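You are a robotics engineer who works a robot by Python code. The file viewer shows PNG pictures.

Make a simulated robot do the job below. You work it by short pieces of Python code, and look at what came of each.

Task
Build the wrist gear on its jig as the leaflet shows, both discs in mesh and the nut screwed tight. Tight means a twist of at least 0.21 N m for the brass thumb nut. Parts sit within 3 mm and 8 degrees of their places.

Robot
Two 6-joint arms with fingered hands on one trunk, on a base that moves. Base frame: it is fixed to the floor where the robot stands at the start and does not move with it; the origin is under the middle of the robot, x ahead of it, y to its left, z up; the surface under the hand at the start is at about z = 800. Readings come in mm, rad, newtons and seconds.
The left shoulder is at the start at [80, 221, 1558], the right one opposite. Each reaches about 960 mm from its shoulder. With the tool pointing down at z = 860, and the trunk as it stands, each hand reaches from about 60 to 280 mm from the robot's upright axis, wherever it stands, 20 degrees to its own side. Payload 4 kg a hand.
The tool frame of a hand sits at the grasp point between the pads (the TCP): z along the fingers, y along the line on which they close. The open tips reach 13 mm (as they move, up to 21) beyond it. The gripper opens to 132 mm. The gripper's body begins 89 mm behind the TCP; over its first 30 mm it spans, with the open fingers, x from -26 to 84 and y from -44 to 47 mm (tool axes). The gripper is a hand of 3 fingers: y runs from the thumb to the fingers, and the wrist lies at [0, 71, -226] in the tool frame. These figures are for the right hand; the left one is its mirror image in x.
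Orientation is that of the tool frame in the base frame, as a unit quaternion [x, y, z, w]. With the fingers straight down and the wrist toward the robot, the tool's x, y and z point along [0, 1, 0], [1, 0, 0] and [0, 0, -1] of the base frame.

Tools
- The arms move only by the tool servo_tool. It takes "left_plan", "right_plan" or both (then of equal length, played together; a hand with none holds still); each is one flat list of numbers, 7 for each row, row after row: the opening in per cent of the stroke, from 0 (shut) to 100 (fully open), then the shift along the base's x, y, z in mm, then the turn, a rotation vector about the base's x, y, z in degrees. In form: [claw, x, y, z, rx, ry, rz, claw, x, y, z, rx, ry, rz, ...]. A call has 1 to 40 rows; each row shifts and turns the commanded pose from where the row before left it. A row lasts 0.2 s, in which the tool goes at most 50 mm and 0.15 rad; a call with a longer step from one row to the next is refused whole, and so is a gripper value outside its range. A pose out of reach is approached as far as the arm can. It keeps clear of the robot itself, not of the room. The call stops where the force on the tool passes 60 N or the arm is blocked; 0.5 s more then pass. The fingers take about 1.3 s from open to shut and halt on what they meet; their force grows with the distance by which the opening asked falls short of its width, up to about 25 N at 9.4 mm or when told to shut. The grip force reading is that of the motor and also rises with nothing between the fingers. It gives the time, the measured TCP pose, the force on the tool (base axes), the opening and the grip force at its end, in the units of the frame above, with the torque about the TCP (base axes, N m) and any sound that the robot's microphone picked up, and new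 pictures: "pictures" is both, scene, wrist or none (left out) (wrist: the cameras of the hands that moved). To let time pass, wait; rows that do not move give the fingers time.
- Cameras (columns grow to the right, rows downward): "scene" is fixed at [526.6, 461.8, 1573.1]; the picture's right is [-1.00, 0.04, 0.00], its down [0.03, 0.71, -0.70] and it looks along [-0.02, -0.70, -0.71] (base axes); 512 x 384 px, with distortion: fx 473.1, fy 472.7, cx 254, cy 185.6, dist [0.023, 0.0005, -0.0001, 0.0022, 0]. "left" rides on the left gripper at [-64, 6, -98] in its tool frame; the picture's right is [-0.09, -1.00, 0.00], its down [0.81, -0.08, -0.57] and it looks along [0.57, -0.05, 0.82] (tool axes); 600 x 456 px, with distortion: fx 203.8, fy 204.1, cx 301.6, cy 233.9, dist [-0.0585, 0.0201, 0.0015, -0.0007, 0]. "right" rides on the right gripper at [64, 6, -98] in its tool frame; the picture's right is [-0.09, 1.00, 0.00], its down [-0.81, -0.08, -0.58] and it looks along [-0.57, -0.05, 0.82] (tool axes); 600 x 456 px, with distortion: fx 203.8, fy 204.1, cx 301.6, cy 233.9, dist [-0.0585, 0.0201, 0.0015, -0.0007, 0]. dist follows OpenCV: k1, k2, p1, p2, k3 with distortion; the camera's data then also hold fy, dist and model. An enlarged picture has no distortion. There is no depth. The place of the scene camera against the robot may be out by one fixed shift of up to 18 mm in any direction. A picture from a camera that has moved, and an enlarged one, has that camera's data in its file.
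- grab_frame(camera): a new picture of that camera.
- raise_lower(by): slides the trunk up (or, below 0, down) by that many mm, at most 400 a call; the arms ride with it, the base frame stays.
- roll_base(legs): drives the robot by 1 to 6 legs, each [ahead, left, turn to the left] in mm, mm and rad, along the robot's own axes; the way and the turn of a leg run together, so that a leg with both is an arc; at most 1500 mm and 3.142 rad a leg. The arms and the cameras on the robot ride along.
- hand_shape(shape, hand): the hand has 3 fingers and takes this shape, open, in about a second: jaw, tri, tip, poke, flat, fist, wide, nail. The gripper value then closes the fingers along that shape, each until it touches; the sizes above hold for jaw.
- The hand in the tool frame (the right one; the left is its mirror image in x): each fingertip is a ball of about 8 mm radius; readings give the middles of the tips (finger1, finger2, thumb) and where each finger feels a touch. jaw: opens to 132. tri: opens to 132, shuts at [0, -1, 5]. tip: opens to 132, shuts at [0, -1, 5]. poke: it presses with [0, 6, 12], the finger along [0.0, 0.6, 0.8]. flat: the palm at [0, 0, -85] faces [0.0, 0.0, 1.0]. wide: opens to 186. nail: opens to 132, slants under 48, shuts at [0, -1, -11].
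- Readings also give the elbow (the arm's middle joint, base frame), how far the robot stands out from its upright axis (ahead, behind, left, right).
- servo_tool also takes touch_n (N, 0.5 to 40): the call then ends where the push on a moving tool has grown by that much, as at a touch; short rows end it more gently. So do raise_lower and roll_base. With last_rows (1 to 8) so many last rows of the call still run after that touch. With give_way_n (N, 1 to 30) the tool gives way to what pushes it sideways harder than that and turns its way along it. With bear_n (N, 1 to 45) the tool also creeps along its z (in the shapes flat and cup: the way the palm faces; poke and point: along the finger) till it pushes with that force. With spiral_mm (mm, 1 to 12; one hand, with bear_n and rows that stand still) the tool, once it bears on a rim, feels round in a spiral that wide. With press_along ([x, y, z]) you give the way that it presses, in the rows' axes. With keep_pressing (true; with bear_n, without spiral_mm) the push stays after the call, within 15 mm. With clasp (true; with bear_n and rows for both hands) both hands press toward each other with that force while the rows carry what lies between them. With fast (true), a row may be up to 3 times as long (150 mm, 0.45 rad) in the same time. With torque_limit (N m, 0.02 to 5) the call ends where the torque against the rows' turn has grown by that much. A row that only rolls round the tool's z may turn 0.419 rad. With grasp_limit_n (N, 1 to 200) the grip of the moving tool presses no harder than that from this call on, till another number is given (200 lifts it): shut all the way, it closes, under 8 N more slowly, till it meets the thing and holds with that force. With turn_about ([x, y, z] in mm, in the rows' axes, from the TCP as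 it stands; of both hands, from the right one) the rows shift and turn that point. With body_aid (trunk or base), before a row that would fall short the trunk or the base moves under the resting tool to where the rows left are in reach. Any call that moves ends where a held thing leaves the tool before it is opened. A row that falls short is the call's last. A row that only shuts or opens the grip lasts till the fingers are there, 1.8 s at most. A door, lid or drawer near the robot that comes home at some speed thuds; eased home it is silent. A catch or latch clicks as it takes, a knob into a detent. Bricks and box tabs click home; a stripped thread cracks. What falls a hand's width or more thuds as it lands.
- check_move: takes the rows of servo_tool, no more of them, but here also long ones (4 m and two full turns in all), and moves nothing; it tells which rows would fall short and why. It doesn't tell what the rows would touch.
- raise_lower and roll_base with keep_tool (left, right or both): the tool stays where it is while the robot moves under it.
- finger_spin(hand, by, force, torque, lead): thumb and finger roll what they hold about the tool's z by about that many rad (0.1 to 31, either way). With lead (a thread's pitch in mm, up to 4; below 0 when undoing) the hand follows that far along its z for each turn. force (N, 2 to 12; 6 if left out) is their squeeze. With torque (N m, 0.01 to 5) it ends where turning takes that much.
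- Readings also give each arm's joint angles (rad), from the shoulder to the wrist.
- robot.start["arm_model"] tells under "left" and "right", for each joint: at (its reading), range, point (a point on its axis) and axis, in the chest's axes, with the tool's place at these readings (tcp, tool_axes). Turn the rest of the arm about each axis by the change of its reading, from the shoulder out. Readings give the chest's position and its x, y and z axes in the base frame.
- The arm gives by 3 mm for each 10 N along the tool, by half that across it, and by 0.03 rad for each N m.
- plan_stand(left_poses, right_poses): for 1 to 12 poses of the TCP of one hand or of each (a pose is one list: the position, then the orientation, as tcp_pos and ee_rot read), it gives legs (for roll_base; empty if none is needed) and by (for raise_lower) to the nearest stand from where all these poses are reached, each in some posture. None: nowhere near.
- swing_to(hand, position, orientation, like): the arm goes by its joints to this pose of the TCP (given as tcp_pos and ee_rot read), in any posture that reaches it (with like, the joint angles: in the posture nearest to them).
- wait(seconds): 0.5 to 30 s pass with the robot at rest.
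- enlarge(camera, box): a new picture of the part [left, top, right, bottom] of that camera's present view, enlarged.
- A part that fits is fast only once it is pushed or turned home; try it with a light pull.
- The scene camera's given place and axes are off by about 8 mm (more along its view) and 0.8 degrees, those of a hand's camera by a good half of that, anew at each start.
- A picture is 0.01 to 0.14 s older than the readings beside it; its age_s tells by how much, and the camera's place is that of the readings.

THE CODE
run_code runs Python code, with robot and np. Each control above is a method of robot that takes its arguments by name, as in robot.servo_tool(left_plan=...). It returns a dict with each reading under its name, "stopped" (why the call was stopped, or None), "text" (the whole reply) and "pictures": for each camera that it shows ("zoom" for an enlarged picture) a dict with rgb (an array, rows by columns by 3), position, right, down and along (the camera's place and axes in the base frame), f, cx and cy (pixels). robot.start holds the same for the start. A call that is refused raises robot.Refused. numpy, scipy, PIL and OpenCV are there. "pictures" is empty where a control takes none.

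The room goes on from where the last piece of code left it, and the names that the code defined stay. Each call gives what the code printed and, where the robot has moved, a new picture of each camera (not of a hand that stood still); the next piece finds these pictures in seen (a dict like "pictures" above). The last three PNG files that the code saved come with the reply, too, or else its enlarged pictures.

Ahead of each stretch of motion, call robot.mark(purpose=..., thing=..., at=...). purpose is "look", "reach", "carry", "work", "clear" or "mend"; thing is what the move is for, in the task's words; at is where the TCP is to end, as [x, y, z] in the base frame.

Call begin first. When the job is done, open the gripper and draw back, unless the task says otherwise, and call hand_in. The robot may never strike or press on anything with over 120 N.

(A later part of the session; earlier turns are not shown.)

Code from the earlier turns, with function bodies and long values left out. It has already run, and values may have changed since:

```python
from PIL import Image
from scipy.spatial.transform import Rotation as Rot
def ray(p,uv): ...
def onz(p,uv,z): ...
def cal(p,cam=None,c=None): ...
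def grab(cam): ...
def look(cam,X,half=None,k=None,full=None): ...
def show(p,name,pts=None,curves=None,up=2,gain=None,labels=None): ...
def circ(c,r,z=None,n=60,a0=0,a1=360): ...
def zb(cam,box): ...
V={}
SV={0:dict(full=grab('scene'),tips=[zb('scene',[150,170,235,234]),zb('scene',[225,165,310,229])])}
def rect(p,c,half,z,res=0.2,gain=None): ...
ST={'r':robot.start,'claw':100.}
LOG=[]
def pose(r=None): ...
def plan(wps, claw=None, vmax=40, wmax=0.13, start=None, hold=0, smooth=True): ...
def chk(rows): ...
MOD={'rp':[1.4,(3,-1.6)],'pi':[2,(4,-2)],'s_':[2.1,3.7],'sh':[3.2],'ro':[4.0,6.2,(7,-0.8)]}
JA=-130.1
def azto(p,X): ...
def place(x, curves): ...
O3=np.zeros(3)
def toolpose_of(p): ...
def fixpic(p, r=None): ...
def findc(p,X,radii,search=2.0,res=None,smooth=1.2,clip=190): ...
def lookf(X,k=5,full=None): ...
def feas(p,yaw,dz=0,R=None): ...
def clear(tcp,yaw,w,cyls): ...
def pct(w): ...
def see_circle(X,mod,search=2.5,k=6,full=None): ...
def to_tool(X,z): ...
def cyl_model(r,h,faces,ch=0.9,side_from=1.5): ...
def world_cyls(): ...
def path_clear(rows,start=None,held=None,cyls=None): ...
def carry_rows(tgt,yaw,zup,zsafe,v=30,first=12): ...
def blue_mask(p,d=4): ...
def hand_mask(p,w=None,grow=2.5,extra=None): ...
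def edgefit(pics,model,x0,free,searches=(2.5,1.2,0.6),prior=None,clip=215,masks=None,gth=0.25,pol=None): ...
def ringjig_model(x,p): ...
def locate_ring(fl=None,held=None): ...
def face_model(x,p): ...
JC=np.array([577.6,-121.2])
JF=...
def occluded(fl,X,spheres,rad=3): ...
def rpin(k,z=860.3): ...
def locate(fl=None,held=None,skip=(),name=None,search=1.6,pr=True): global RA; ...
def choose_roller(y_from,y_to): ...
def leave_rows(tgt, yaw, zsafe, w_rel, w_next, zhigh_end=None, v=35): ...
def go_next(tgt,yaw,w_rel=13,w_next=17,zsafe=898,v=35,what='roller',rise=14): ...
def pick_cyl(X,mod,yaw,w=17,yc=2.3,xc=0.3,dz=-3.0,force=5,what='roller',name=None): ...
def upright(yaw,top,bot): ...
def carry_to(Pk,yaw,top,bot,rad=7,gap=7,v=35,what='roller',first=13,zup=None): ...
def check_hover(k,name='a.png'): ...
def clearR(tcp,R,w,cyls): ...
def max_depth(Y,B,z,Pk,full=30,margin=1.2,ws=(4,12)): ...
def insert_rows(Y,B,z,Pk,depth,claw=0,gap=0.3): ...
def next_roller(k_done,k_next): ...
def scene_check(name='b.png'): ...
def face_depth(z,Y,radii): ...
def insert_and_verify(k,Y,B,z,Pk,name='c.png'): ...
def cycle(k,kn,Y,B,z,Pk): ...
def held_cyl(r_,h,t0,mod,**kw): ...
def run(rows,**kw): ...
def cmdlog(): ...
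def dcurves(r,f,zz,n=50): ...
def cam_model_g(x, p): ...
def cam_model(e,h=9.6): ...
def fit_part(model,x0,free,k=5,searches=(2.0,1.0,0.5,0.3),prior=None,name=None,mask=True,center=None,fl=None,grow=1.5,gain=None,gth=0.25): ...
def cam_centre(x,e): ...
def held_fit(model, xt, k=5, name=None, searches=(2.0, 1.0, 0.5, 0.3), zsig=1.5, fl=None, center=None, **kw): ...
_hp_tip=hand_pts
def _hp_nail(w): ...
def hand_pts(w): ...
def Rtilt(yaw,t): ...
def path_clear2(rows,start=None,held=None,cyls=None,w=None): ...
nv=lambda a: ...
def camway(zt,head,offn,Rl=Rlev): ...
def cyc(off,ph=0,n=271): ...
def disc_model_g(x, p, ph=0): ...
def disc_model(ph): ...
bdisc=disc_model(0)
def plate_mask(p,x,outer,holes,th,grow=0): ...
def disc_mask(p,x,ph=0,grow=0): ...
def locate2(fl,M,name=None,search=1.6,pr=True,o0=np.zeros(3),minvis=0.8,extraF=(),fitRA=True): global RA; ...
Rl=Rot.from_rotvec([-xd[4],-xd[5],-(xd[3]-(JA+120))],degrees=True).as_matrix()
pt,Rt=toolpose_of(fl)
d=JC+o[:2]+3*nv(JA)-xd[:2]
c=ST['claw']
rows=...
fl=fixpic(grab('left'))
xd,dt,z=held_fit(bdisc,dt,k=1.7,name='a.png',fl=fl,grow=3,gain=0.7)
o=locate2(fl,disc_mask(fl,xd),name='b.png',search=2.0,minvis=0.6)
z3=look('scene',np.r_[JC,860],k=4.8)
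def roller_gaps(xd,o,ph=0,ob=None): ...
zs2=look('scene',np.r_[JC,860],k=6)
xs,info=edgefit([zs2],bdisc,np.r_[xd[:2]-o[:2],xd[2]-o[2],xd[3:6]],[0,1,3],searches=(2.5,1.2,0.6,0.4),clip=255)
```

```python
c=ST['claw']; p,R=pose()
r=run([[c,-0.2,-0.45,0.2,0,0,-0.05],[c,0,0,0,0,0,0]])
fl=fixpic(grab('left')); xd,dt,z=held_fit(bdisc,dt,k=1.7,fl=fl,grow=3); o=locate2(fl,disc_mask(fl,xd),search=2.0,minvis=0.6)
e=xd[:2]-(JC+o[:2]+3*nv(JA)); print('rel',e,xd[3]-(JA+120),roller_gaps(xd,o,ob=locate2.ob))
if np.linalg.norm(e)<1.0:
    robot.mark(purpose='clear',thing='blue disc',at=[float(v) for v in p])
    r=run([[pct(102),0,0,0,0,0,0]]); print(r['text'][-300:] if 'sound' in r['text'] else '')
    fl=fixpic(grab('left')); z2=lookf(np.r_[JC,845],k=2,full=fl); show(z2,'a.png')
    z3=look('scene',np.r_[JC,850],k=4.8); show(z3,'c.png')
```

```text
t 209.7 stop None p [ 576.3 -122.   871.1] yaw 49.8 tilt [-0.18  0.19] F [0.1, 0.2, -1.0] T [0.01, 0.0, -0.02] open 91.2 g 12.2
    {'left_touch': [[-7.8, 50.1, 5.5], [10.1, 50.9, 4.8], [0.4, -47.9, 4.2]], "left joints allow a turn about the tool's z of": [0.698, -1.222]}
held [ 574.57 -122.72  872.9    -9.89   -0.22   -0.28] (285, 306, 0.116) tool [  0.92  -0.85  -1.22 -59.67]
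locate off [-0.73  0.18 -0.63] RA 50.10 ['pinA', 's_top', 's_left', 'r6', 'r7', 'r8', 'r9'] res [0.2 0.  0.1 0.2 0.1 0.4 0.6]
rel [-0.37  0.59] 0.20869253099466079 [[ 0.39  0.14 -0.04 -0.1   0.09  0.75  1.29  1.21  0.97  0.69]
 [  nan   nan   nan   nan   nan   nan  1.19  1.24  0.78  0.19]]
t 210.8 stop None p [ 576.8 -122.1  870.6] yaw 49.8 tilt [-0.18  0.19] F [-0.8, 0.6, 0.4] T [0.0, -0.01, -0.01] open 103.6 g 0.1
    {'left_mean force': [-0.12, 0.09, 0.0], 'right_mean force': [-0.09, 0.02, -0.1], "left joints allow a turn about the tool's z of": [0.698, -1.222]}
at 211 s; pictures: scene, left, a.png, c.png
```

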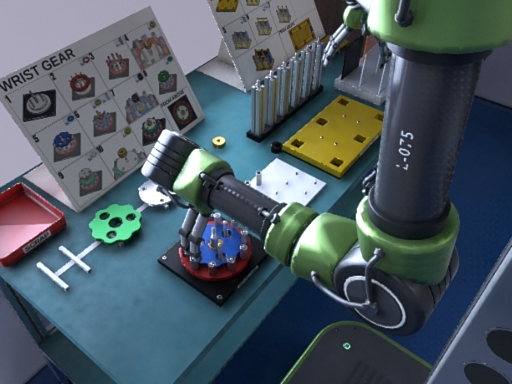

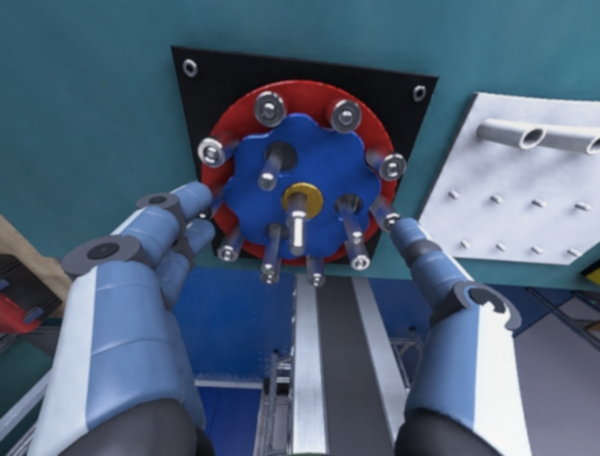

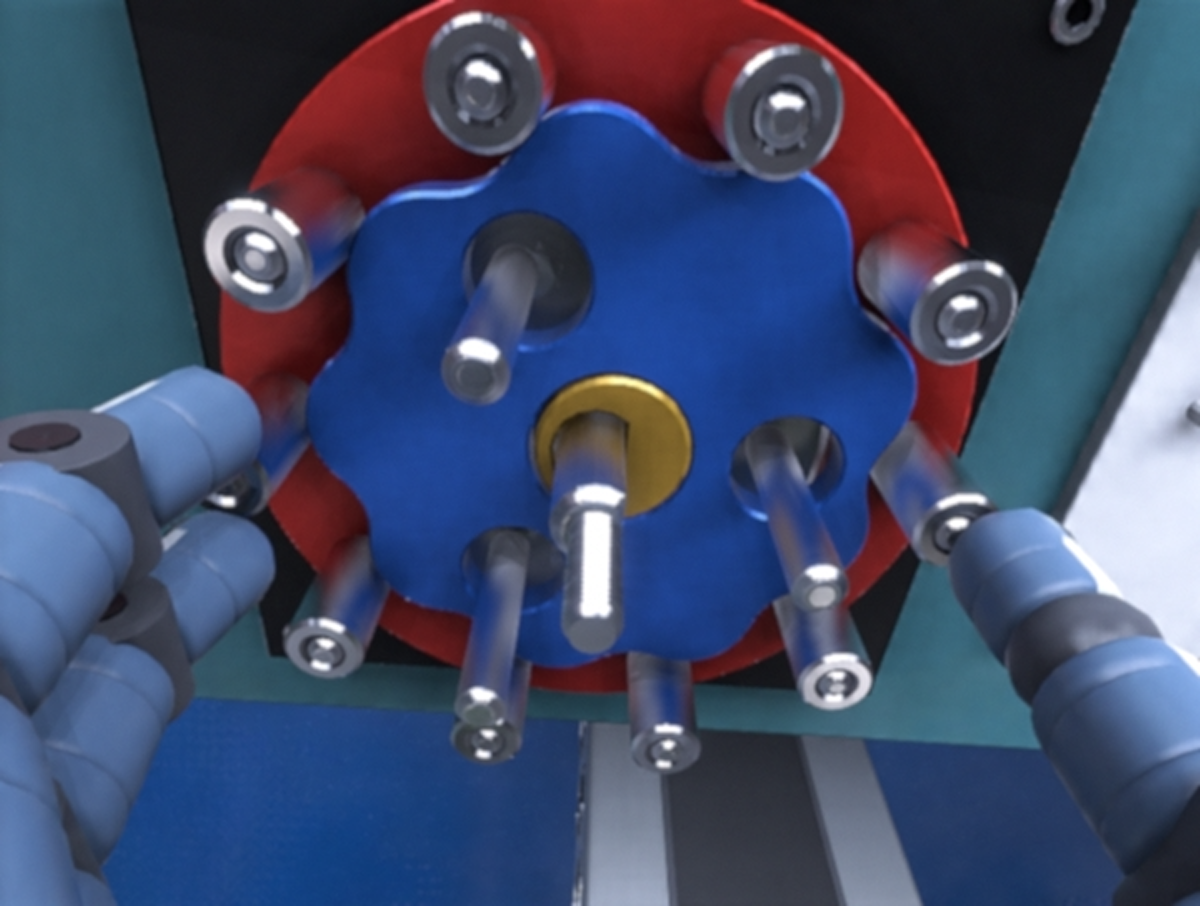

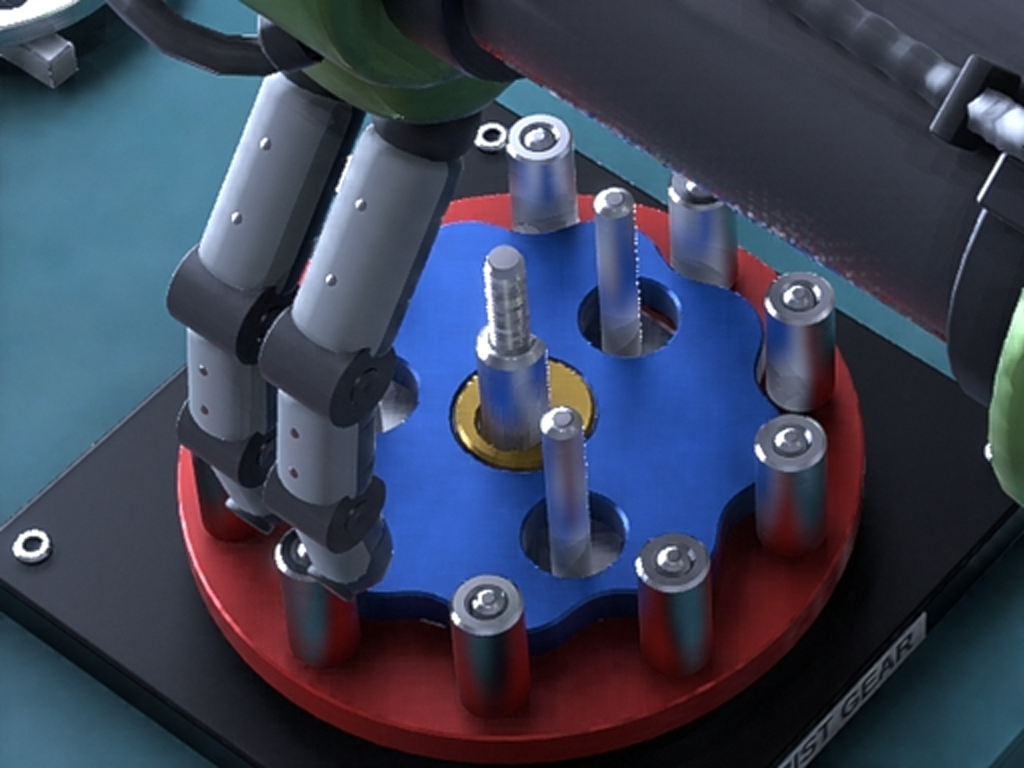

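```python
o=locate2(fl,np.zeros((456,600),bool),search=2.0)
xx,info,z=fit_part(bdisc,[*(JC+o[:2]+3*nv(JA)),840.3+o[2],JA+120,0,0],range(6),k=2,fl=fl,searches=(1.2,0.8,0.5,0.3),name='a.png',gain=0.7); print(xx,info,'rel',xx[:3]-o-np.r_[JC+3*nv(JA),831.3])
for L in LOG:
    if L.get('left_shape')=='nail': print(L['time'],L['left_opening'],L['left_fingertips'],L['left_tcp_pos'],L.get('left_touch'))
print(type(V),type(SV)); print(V.keys() if isinstance(V,dict) else len(V)); print(SV.keys() if isinstance(SV,dict) else len(SV))
```

```text
locate off [-0.69  0.47 -0.54] RA 50.04 ['pinB', 'pinA', 'pinC', 'shaft', 's_top', 's_left', 'r1', 'r2', 'r3', 'r4', 'r5', 'r6', 'r7', 'r8', 'r9'] res [0.1 0.2 0.4 0.3 0.1 0.  0.4 0.2 0.2 0.2 0.4 0.3 0.1 0.6 0.4]
[ 575.31 -123.02  840.45  -11.21    0.48   -0.97] (151, 199, 0.106) rel [0.33 0.   9.69]
175.9 130.5 [[-12.0, 71.9, 6.1], [11.9, 71.9, 6.5], [-0.4, -72.5, 5.0]] [548.0, -321.8, 836.5] None
178.4 38.0 [[-11.9, 26.7, -10.4], [11.8, 27.9, -10.7], [0.3, -27.7, -11.2]] [548.0, -321.8, 836.5] None
180.0 33.6 [[-12.5, 24.0, -11.4], [12.1, 25.1, -11.5], [0.1, -25.1, -11.4]] [544.8, -322.5, 806.6] None
182.3 0.1 [[-12.5, 2.9, -11.1], [12.1, 4.0, -12.1], [0.2, -5.8, -13.2]] [545.0, -322.5, 806.6] None
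183.3 35.8 [[-11.7, 25.7, -11.4], [11.7, 26.2, -10.9], [-0.5, -27.4, -12.2]] [545.0, -322.5, 806.6] None
184.4 32.5 [[-12.1, 23.9, -11.2], [12.1, 24.1, -10.7], [-0.1, -25.1, -12.3]] [550.7, -316.4, 804.1] None
185.8 15.8 [[-12.0, 16.2, -10.8], [11.8, 15.6, -10.9], [-0.1, -17.1, -12.5]] [550.7, -316.3, 804.1] [[-7.6, 11.0, -2.5], [6.9, 11.7, -3.3], [1.1, -14.5, -1.8]]
186.8 15.8 [[-12.0, 16.2, -10.8], [11.8, 15.6, -10.9], [-0.1, -17.1, -12.5]] [551.6, -316.1, 821.9] [[-6.6, 11.4, -3.4], [6.4, 11.2, -2.9], [0.7, -16.1, -2.2]]
189.4 15.8 [[-12.0, 16.2, -10.8], [11.8, 15.6, -10.9], [-0.1, -17.1, -12.5]] [577.8, -122.4, 900.0] [[-7.4, 10.6, -2.0], [7.0, 10.7, -2.9], [-0.3, -14.8, -1.5]]
191.3 15.8 [[-12.0, 16.2, -10.8], [11.8, 15.6, -10.9], [-0.1, -17.1, -12.5]] [576.7, -125.0, 874.5] [[-7.2, 10.8, -3.0], [6.9, 11.5, -3.3], [0.5, -15.0, -2.8]]
192.8 16.0 [[-12.0, 16.2, -10.8], [11.8, 15.6, -10.9], [-0.1, -17.1, -12.5]] [577.4, -121.9, 869.9] [[-7.2, 10.1, -3.5], [6.6, 16.5, -5.6], [0.1, -14.3, -2.6]]
193.7 19.7 [[-12.4, 16.1, -10.7], [11.9, 17.5, -11.1], [-0.5, -19.5, -12.6]] [577.3, -123.8, 870.2] None
196.9 114.2 [[-12.4, 63.8, 5.3], [12.8, 65.2, 5.1], [0.5, -65.1, 3.8]] [867.9, -104.6, 934.1] None
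198.9 114.3 [[-12.4, 63.8, 5.3], [12.8, 65.2, 5.1], [0.5, -65.1, 3.8]] [867.0, -103.6, 856.8] None
202.0 91.3 [[-11.6, 54.6, 4.6], [11.8, 56.1, 4.7], [0.2, -53.8, 4.0]] [869.4, -99.1, 817.9] [[-8.2, 50.4, 4.4], [8.8, 50.8, 5.2], [-0.4, -47.2, 4.2]]
205.3 91.2 [[-11.6, 54.6, 4.6], [11.8, 56.1, 4.7], [0.2, -53.8, 4.0]] [576.3, -123.7, 906.9] [[-7.9, 49.4, 4.9], [9.0, 51.0, 4.9], [0.3, -48.0, 3.6]]
207.8 91.2 [[-11.6, 54.6, 4.6], [11.8, 56.1, 4.7], [0.2, -53.8, 4.0]] [577.3, -124.0, 877.8] [[-8.0, 49.5, 4.9], [9.1, 50.5, 4.8], [0.3, -48.2, 4.1]]
209.3 91.2 [[-11.6, 54.6, 4.6], [11.8, 56.1, 4.7], [0.2, -53.8, 4.0]] [577.2, -122.0, 872.8] [[-8.7, 50.0, 4.8], [8.6, 51.3, 6.9], [0.4, -48.7, 4.0]]
209.7 91.2 [[-11.6, 54.6, 4.6], [11.8, 56.1, 4.7], [0.2, -53.8, 4.0]] [576.3, -122.0, 871.1] [[-7.8, 50.1, 5.5], [10.1, 50.9, 4.8], [0.4, -47.9, 4.2]]
210.8 103.6 [[-11.5, 58.1, 6.5], [12.2, 60.4, 6.5], [-0.2, -60.0, 3.9]] [576.8, -122.1, 870.6] None
<class 'dict'> <class 'dict'>
dict_keys([0, 1, 2, 3, 4])
dict_keys([0, 1, 2, 3])
at 211 s; pictures: a.png
```

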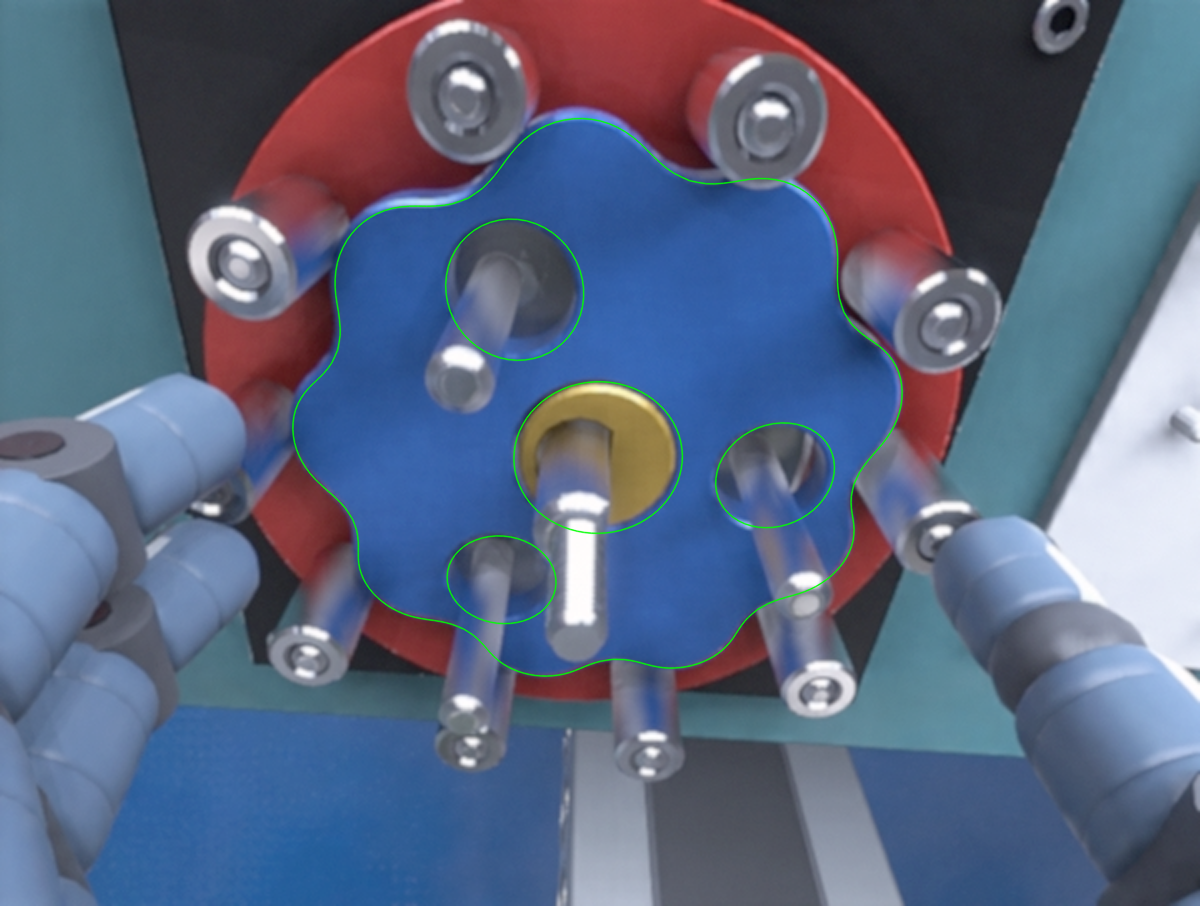

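```python
s0=dict(robot.start['pictures']['scene']); s0['cam']='scene'
print(onz(cal(s0),[[203,158]],808),onz(cal(s0),[[218,142]],816))
im=rect(s0,[560,-400],120,808,res=0.3,gain=0.8); Image.fromarray(im).save('a.png')
for yw in (60,75,90,100,105,110,115):
    q,m=feas([610,-385,801],yw,0,Rtilt(yw,3)); q2,m2=feas([*JC,900],yw,0,Rtilt(yw,3)); q3,m3=feas([*JC,870],yw,0,Rtilt(yw,3)); print(yw,'%.2f'%m,q,'| %.2f'%m2,q2,'| %.2f'%m3,q3)
print(robot.start['arm_model']['left'])
```

```text
[[ 612.22 -409.11  808.  ]] [[ 576.67 -458.25  816.  ]]
60 0.70 [-0.34  0.45  0.    0.74  0.82 -0.93  1.68] | 0.49 [ 0.03 -0.29  0.    1.92  0.74 -1.51  1.73] | 0.56 [ 0.03 -0.28  0.    1.83  0.74 -1.45  1.67]
75 0.82 [-0.37  0.38  0.    0.85  0.73 -0.77  1.98] | 0.60 [ 0.01 -0.34  0.    1.97  0.69 -1.32  1.94] | 0.69 [ 0.01 -0.34  0.    1.87  0.71 -1.25  1.88]
90 0.64 [-0.41  0.33  0.    0.92  0.53 -0.62  2.36] | 0.56 [-0.04 -0.39  0.    2.    0.59 -1.12  2.19] | 0.66 [-0.04 -0.38  0.    1.91  0.61 -1.05  2.14]
100 0.32 [-0.44  0.31  0.    0.95  0.32 -0.55  2.68] | 0.55 [-0.09 -0.42  0.    2.02  0.47 -1.    2.41] | 0.64 [-0.09 -0.41  0.    1.92  0.5  -0.92  2.36]
105 0.13 [-0.45  0.31  0.    0.96  0.19 -0.53  2.87] | 0.47 [-0.11 -0.43  0.    2.02  0.4  -0.95  2.53] | 0.51 [-0.11 -0.42  0.    1.93  0.43 -0.87  2.49]
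110 -0.06 [-0.47  0.31  0.    0.96  0.05 -0.52  3.06] | 0.33 [-0.14 -0.44  0.    2.03  0.31 -0.9   2.67] | 0.37 [-0.14 -0.43  0.    1.94  0.34 -0.82  2.63]
115 -0.02 [-0.48  0.31  0.    0.96 -0.09 -0.52 -3.02] | 0.19 [-0.17 -0.44  0.    2.03  0.22 -0.87  2.82] | 0.21 [-0.17 -0.43  0.    1.94  0.24 -0.79  2.79]
{'at': [-0.50894, 0.87074, 0.0, 0.41539, 0.33702, -1.89909, 0.51644], 'range': [[-1.8675, 1.8675], [-1.15192, 2.16421], [0.0, 0.0], [0.03491, 2.56563], [-2.86234, 2.86234], [-2.00713, 2.00713], [-3.00197, 3.00197]], 'point': [[76.0, 223.8, 103.5], [76.3, 223.6, -0.1], [151.6, 181.6, -72.3], [348.6, 71.6, -211.7], [431.1, 25.5, -278.6], [626.2, -83.4, -343.2], [581.4, -83.5, -397.0]], 'axis': [[-0.0024, 0.0018, 1.0], [-0.4873, -0.8732, 0.0004], [0.0, 0.0, 0.0], [-0.4873, -0.8732, 0.0004], [-0.8388, 0.4682, 0.2779], [-0.3796, -0.8688, 0.3181], [0.64, 0.0017, 0.7684]], 'slides': [False, False, False, False, False, False, False], 'tcp': [556.3, -83.9, -569.1], 'tool_axes': [[0.0002, 1.0, -0.0023], [1.0, -0.0001, 0.0036], [0.0036, -0.0023, -1.0]]}
at 211 s; pictures: a.png
```

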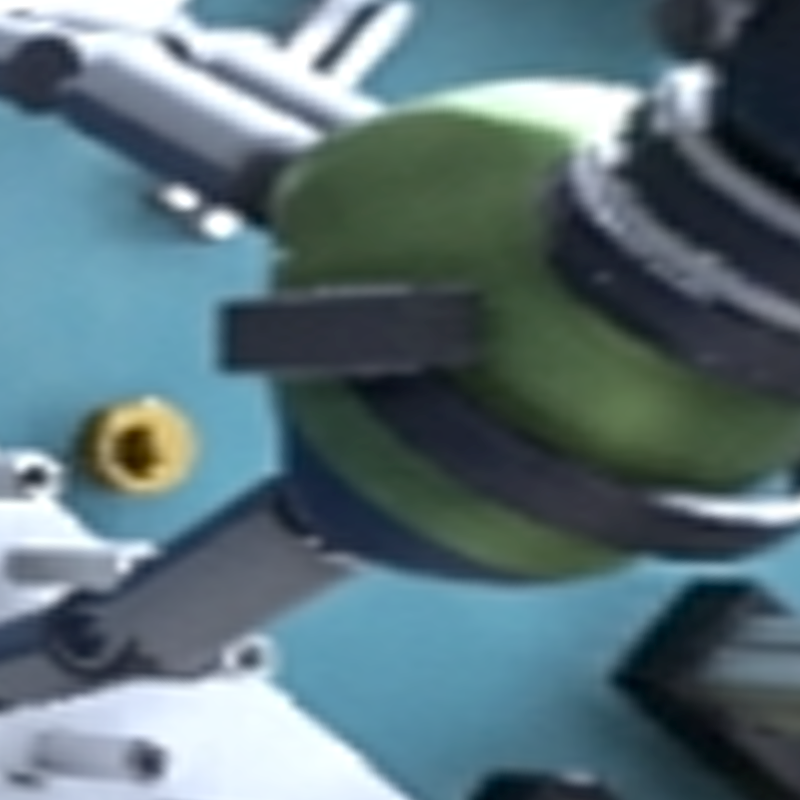

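```python
sc=grab('scene'); pc=cal(sc)
A=onz(pc,[[78,211]],803)[0]; print(A)
e1=np.r_[nv(50),0]; e2=np.r_[nv(-40),0]
for uv in ([0,86],[20,118]):
    d=ray(pc,[uv])[0]; t=((A-pc['position'])@e1)/(d@e1); P=pc['position']+t*d; print(P,(P-A)@e2,P[2]-A[2],np.degrees(np.arctan2((P-A)@e2,P[2]-A[2])))
lean=np.arctan2((P-A)@e2,P[2]-A[2]); nL=e2*np.cos(lean)-np.array([0,0,1])*np.sin(lean)
d=ray(pc,[[151,7]])[0]; t=((A-pc['position'])@nL)/(d@nL); P=pc['position']+t*d; print('top right',P,(P-A)@e1,(P-A)@e2)
LEAF=(A,nL)
# the wrist in the scene picture
pt,Rt=toolpose_of(fl)
pts=[pt+Rt@np.array(v) for v in ([0,71,-226],[-64,6,-98],[-84,0,-100],[-100,71,-226],[-100,30,-226],[-50,71,-226])]
show(zb('scene',[110,100,290,235]),'a.png',pts=np.array(pts),labels=range(6))
```

```text
[ 873.58 -251.64  803.  ]
[ 967.59 -330.52 1064.45] 122.71785643668485 261.45371260121055 25.143831206578266
[ 946.11 -312.49 1004.37] 94.67710887989968 201.36525413518643 25.181783294768728
top right [ 721.67 -633.43 1077.44] -390.1153319662442 129.0345687450648
at 211 s; pictures: a.png
```

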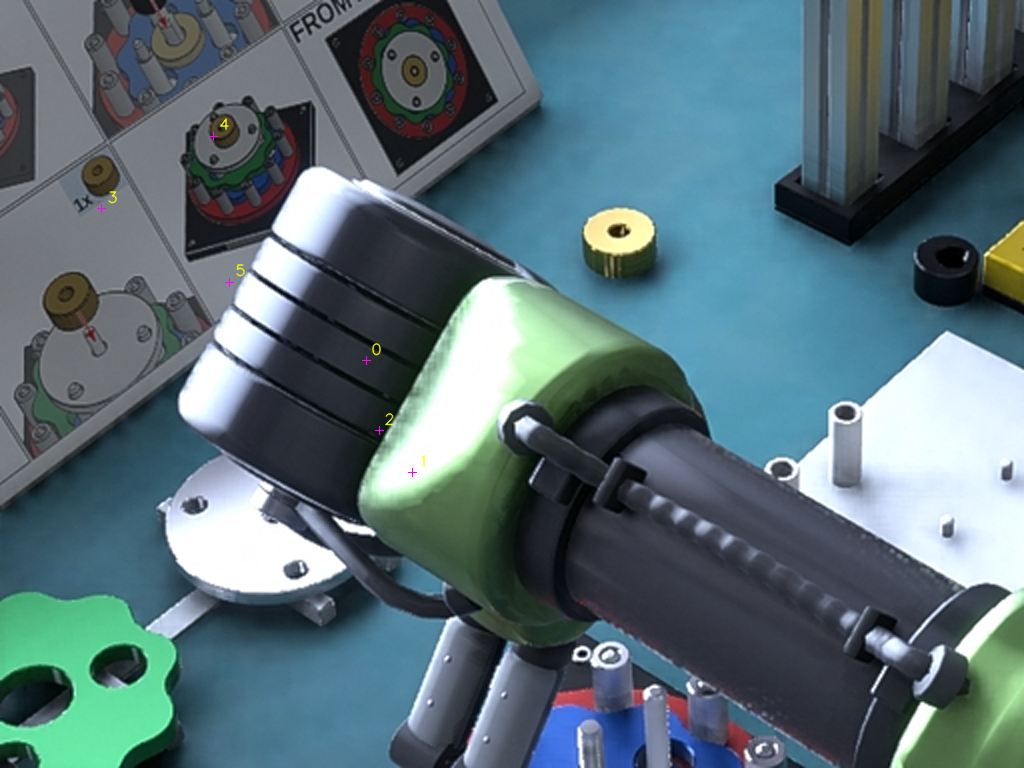

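```python
p,R=pose(); yw=75; R1=Rtilt(yw,3)
hov=np.array([613.5,-408.5,836.]); d=np.r_[hov[:2]-p[:2],0]; L=np.linalg.norm(d); u=d/L
rows=plan([(p+[0,0,14],R,pct(103),12),(np.r_[(p+u*10)[:2],906],52,pct(100),26),(np.r_[(p+u*110)[:2],905],Rtilt(60,1),pct(70),42),(np.r_[(hov-u*25)[:2],852],R1,pct(42),42),(hov,R1,pct(42),18)],hold=2)
def hp_any(w): return _hp_nail(w) if (ST['r']['left_shape']=='nail' and w<48) else _hp_tip(w)
hand_pts=hp_any
print(len(rows),path_clear2(rows)); chk(rows)
robot.mark(purpose='reach',thing='brass washer',at=[613.5,-408.5,801.0])
r=run(rows); print(r['left_fingertips'])
fl=fixpic(grab('left')); show(fl,'a.png')
z=lookf([612,-409,806],k=4,full=fl); show(z,'b.png')
```

```text
13 [ -1.   7.  18.  13.  24.  34.  57.  63.  82.  99. 107. 110. 110.]
every row is in reach
left fingertips at the last pose, as now bent (base frame): [[639.0, -356.0, 828.0], [617.0, -349.0, 828.0], [597.0, -468.0, 836.0]]
t 213.8 stop None p [ 612.  -406.3  837.4] yaw 74.8 tilt [-0.67 -2.45] F [-0.4, -0.6, -0.1] T [-0.01, -0.03, 0.02] open 42.2 g 0.1
    {'left_mean force': [-0.18, -0.4, -0.37], 'right_mean force': [0.31, -0.09, -0.08], "left joints allow a turn about the tool's z of": [0.873, -0.524]}
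[[-12.4, 29.6, -10.6], [11.5, 29.0, -10.0], [0.5, -30.2, -10.7]]
at 214 s; pictures: scene, left, a.png, b.png
```

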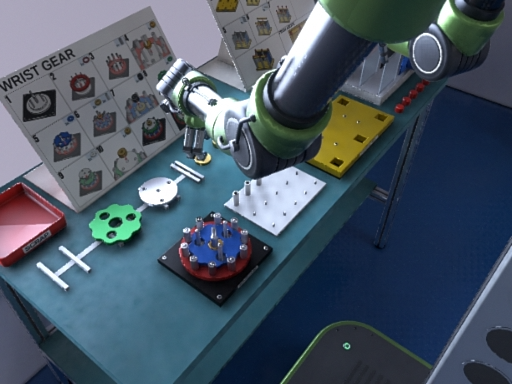

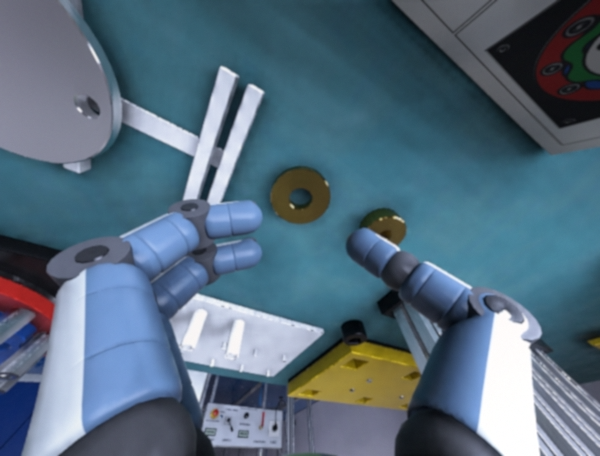

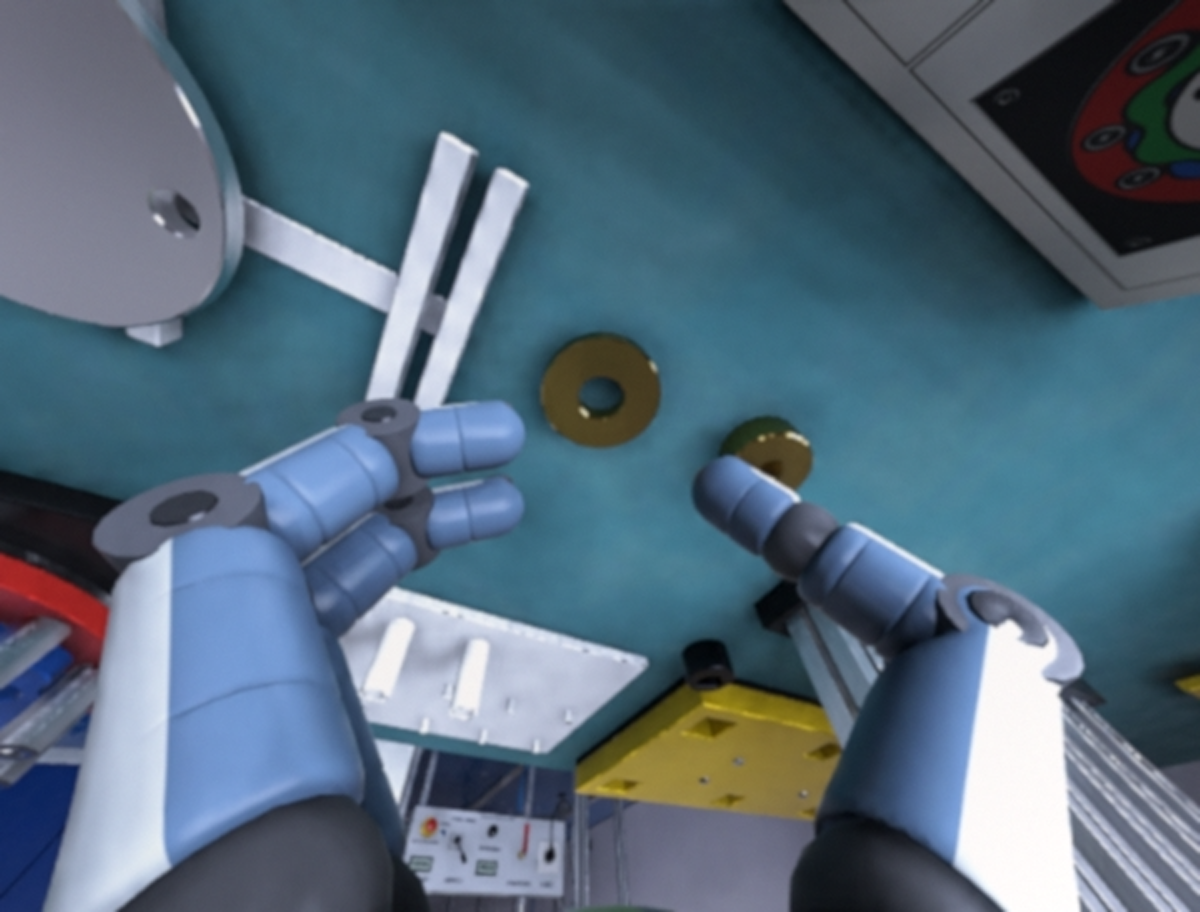

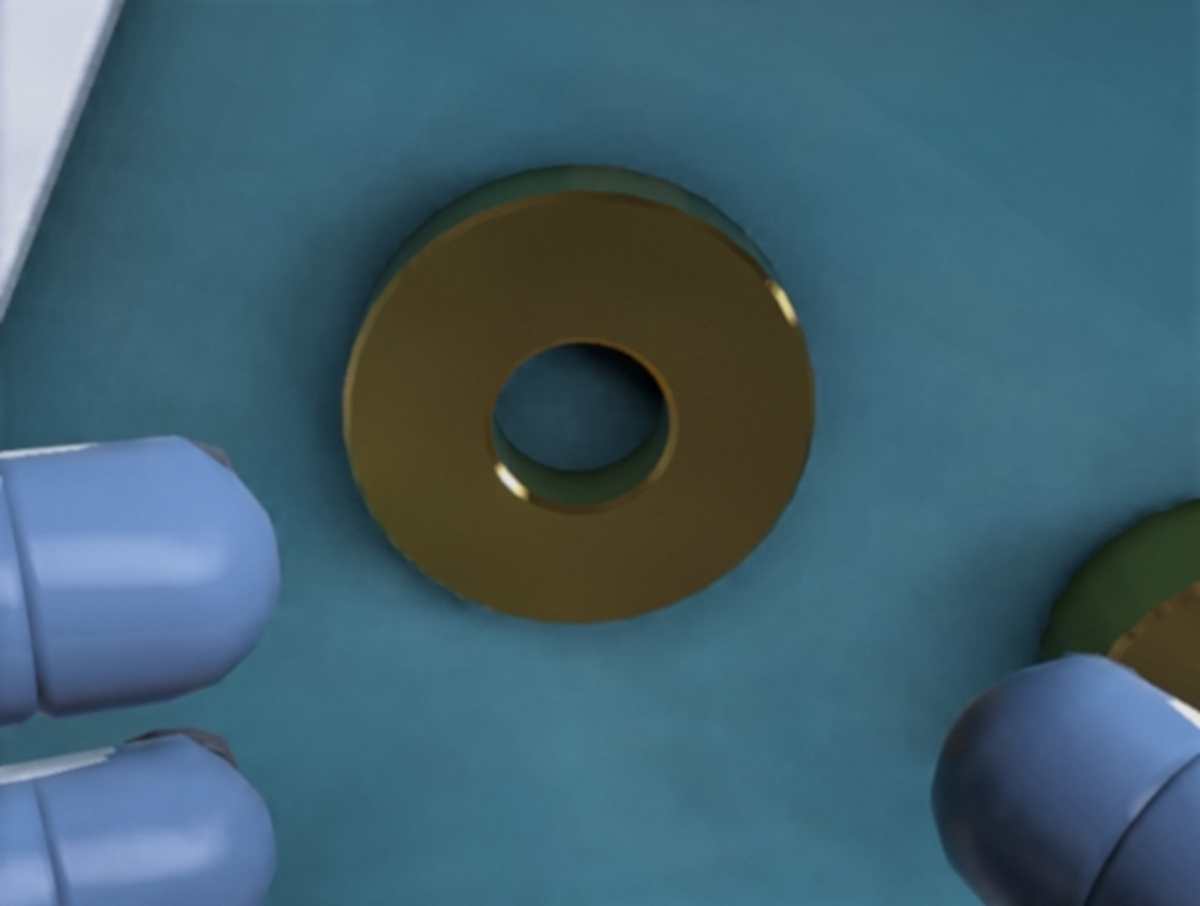

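```python
def wash_model_g(x,p):
    # x: centre top(3), heading(unused), tx,ty, Rface, rtop, R, h, r
    R=(Rot.from_rotvec([x[4],x[5],0],degrees=True)).as_matrix(); Cl=(cal(p)['position']-x[:3])@R; az=np.degrees(np.arctan2(Cl[1],Cl[0]))
    cs=[circ(O3,x[6],0,n=60,a0=az-80,a1=az+80),circ(O3,x[8],-(x[8]-x[6]),n=60,a0=az+95,a1=az+265)[:0],circ(O3,x[7],0,n=50),circ(O3,x[8],-(x[9]-(x[8]-x[6])),n=50,a0=az-55,a1=az+55),circ(O3,x[10],-(x[9]-(x[7]-x[10])),n=30,a0=az+125,a1=az+235),circ(O3,x[6],0,n=50,a0=az+130,a1=az+230)]
    return place(np.r_[x[:3],0,x[4:6]],[c for c in cs if len(c)])
X0=onz(cal(z),[[581/2,427/2]],808)[0]; print(X0)
xw,info=edgefit([z],wash_model_g,[*X0,0,0,0,18.3,7.6,19,8,7],[0,1,6,7,8],searches=(2,1,0.5),clip=255,gth=0.12); print(xw,info)
xw,info=edgefit([z],wash_model_g,xw,[0,1,6,7,8,9,10],searches=(0.8,0.4,0.3),clip=255,gth=0.12,prior=lambda x:[(x[8]-x[6]-0.7)/0.05,(x[7]-x[10]-0.7)/0.05]); print(xw,info)
show(z,'a.png',curves=wash_model_g(xw,z),gain=0.7)
im=rect(fl,xw[:2],100,809,res=0.2,gain=0.7); Image.fromarray(im).save('b.png')
zs=look('scene',xw[:3],k=6); show(zs,'c.png',curves=wash_model_g(xw,zs))
```

```text
[ 615.95 -408.21  808.  ]
[ 616.17 -408.1   808.      0.      0.      0.     19.85    7.48   19.46    8.      7.  ] (174, 174, 0.075)
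[ 616.18 -408.1   808.      0.      0.      0.     19.83    7.43   20.52    5.14    6.73] (173, 174, 0.077)
at 214 s; pictures: a.png, b.png, c.png
```

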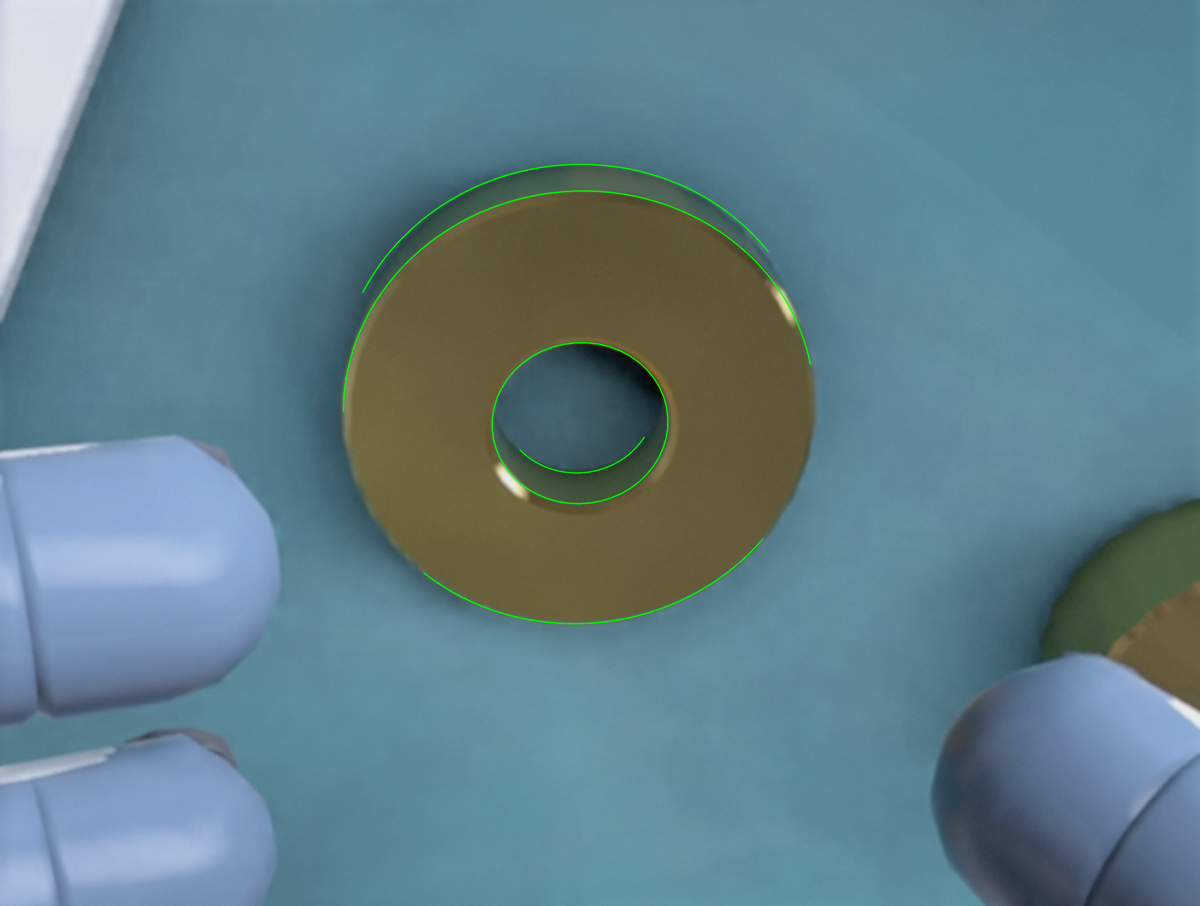

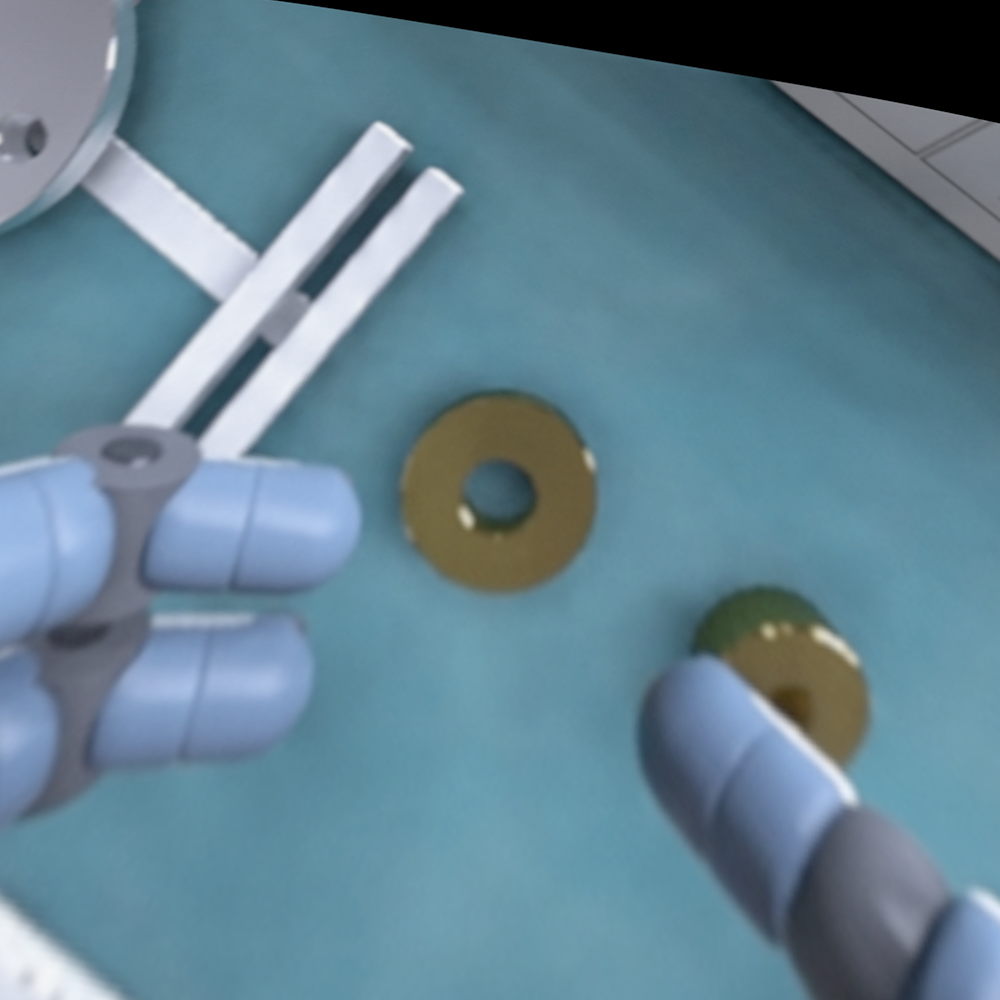

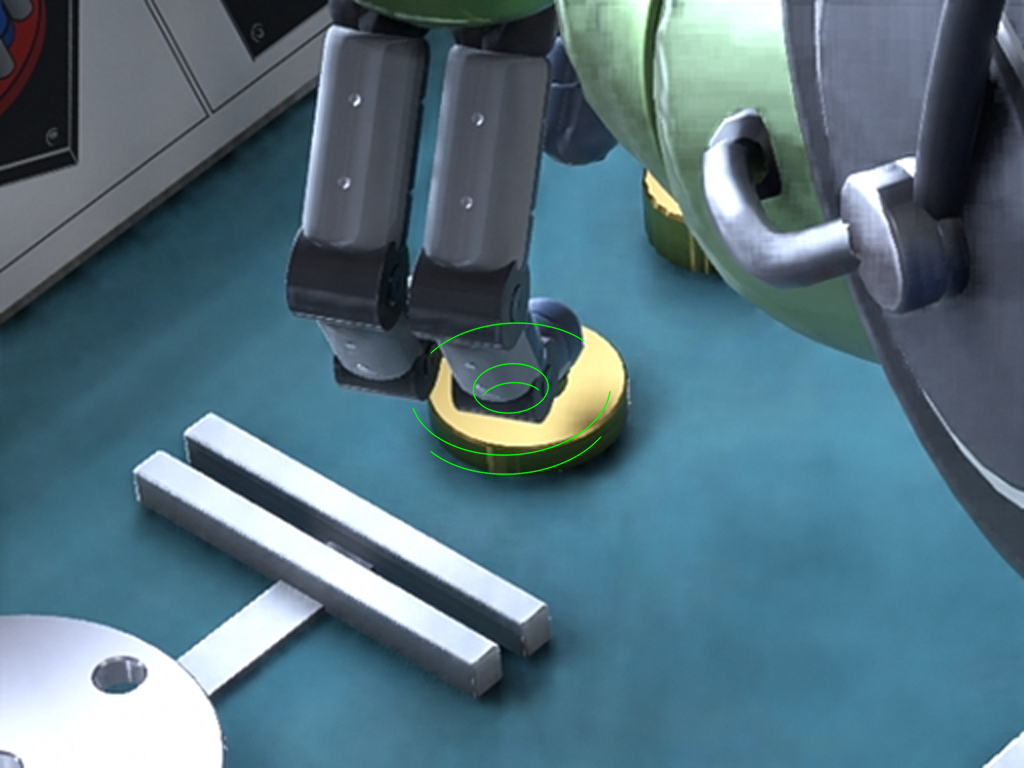

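```python
pt,Rt=toolpose_of(fl); R1=Rtilt(93,3)
tg=np.r_[xw[:2],808.3]-R1@np.array([0,-0.6,-7.6]); print(tg)
bars=[[*(xw[:2]+s*nv(50)+t*nv(140)),810.3,4] for s in (49,62) for t in np.arange(-40,41,4)]
print([round(clearR(tg,R1,w,bars+[[577,-458,816.3,15]]),1) for w in (42,34,27)])
rows=plan([(np.r_[tg[:2],815],R1,None,10),(np.r_[tg[:2],805],R1,None,6)],start=(pt,Rt),smooth=False)
c=ST['claw']; rows=np.vstack([rows,[[c,0,0,-2.5,0,0,0],[c,0,0,tg[2]-802.5,0,0,0],[c,0,0,0,0,0,0],[c,0,0,0,0,0,0]]])
r=run(rows,touch_n=3)
fl=fixpic(grab('left'))
def wash_model(x,p):
    R=(Rot.from_rotvec([x[4],x[5],0],degrees=True)).as_matrix(); Cl=(cal(p)['position']-x[:3])@R; az=np.degrees(np.arctan2(Cl[1],Cl[0]))
    cs=[circ(O3,20,-0.7,n=60,a0=az-75,a1=az+75),circ(O3,7.45,-0.7,n=30,a0=az+100,a1=az+260),circ(O3,20,-7.3,n=50,a0=az-55,a1=az+55),circ(O3,7.45,-7.3,n=30,a0=az+135,a1=az+225),circ(O3,19.4,0,n=50,a0=az+135,a1=az+225)]
    return place(np.r_[x[:3],0,x[4:6]],cs)
xx,info,z=fit_part(wash_model,[*xw[:2],808.3,0,0,0],[0,1,2],k=3.5,fl=fl,name='a.png',gth=0.12,gain=0.7); print(xx,info,to_tool(xx[:3],z))
```

```text
[ 616.17 -407.9   800.68]
[np.float64(0.3), np.float64(1.9), np.float64(3.5)]
t 216.1 stop None p [ 615.1 -410.2  800.8] yaw 93.0 tilt [-0.03 -3.32] F [-0.5, -0.4, 0.7] T [-0.01, 0.0, 0.01] open 42.4 g 0.2
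    {'left_mean force': [-0.46, 0.16, 0.06], 'right_mean force': [0.17, 0.05, 0.05], "left joints allow a turn about the tool's z of": [0.873, -0.175]}
[ 616.49 -408.46  809.27    0.      0.      0.  ] (175, 175, 0.071) [-0.49  1.61 -8.65]
at 216 s; pictures: scene, left, a.png
```

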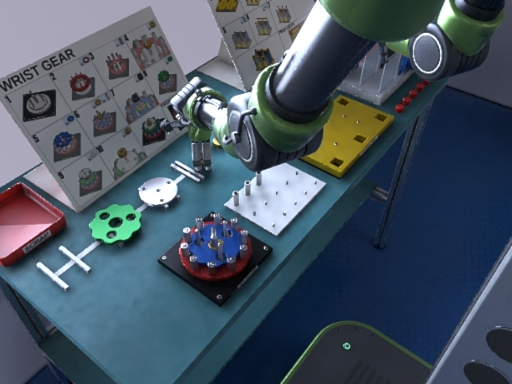

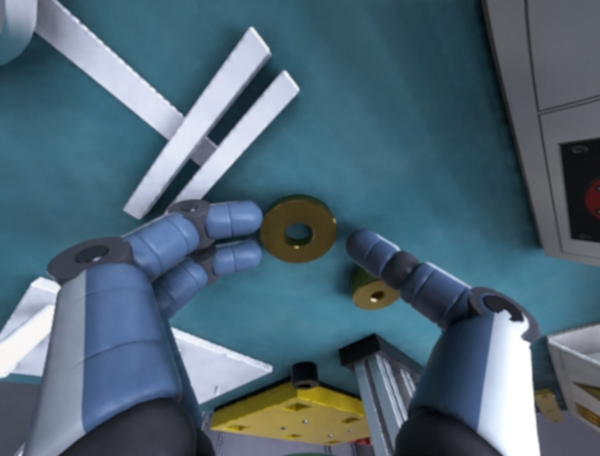

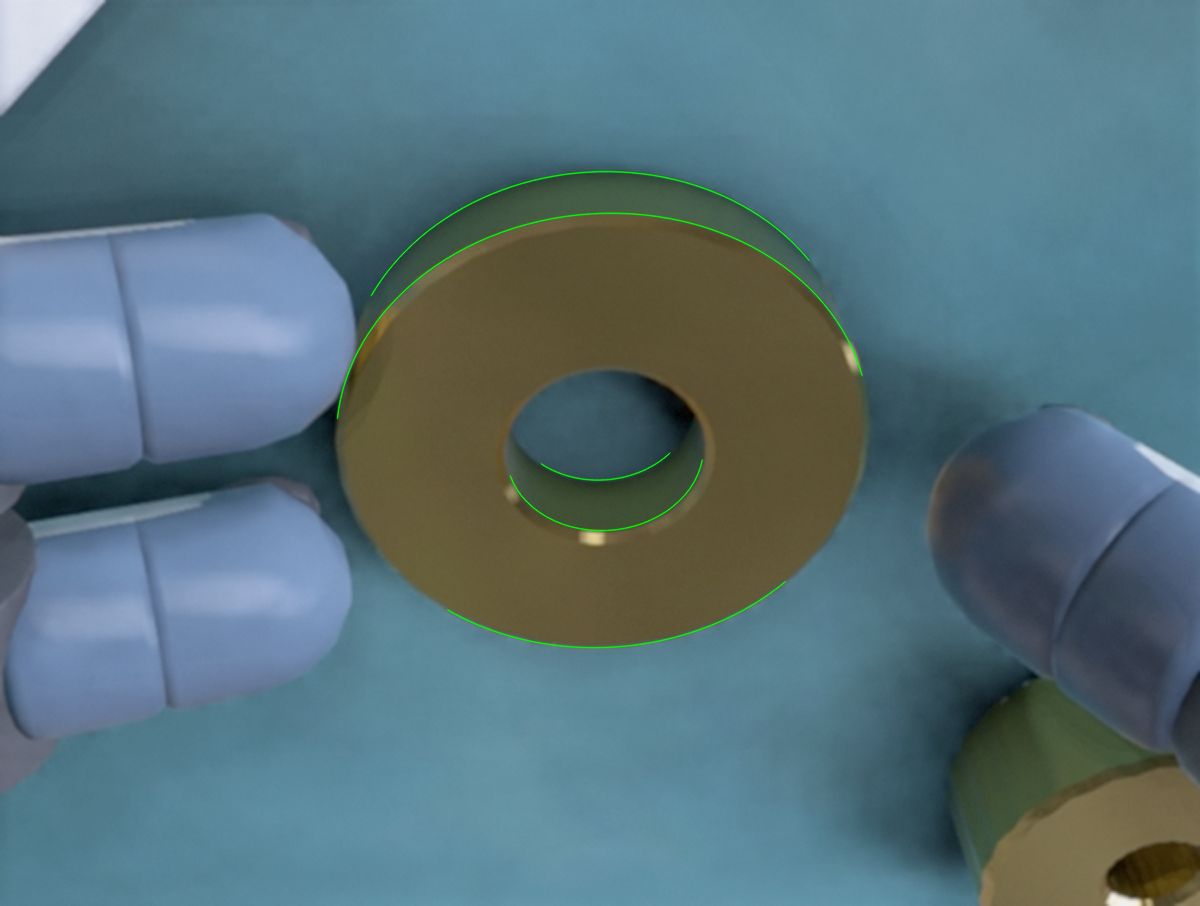

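```python
pt,Rt=toolpose_of(z); d=(xx[:3]-Rt@np.array([0,-0.5,-7.1]))-pt; print(d)
rows=[[pct(38),*d,0,0,0],[pct(38),0,0,0,0,0,0],[pct(14),0,0,0,0,0,0]]
r=run(rows,grasp_limit_n=8); print(r['left_fingertips'])
fl=fixpic(grab('left'))
xx,info,z=fit_part(wash_model,xx,[0,1,2,4,5],k=3.5,fl=fl,name='a.png',gth=0.12,gain=0.7,prior=lambda x:[x[4]/3,x[5]/3]); print(xx,info,to_tool(xx[:3],z))
```

```text
[0.38 2.22 1.43]
t 217.9 stop None p [ 616.4 -409.1  803. ] yaw 93.0 tilt [-0.03 -3.21] F [0.5, 0.4, 1.6] T [0.06, 0.0, -0.03] open 28.9 g 8.2
    {'left_mean force': [0.05, 0.14, 1.11], 'left_touch': [[-7.3, 18.6, -3.1], [6.7, 17.8, -3.8], [-0.5, -21.3, -2.5]], 'right_mean force': [-0.01, -0.23, -0.23], "left joints allow a turn about the tool's z of": [0.873, -0.175]}
[[-12.0, 21.7, -11.0], [11.3, 22.0, -11.3], [0.1, -21.9, -12.7]]
[ 616.58 -410.17  809.54    0.     -0.22   -0.32] (159, 159, 0.064) [ 0.27 -1.99 -6.87]
at 218 s; pictures: scene, left, a.png
```

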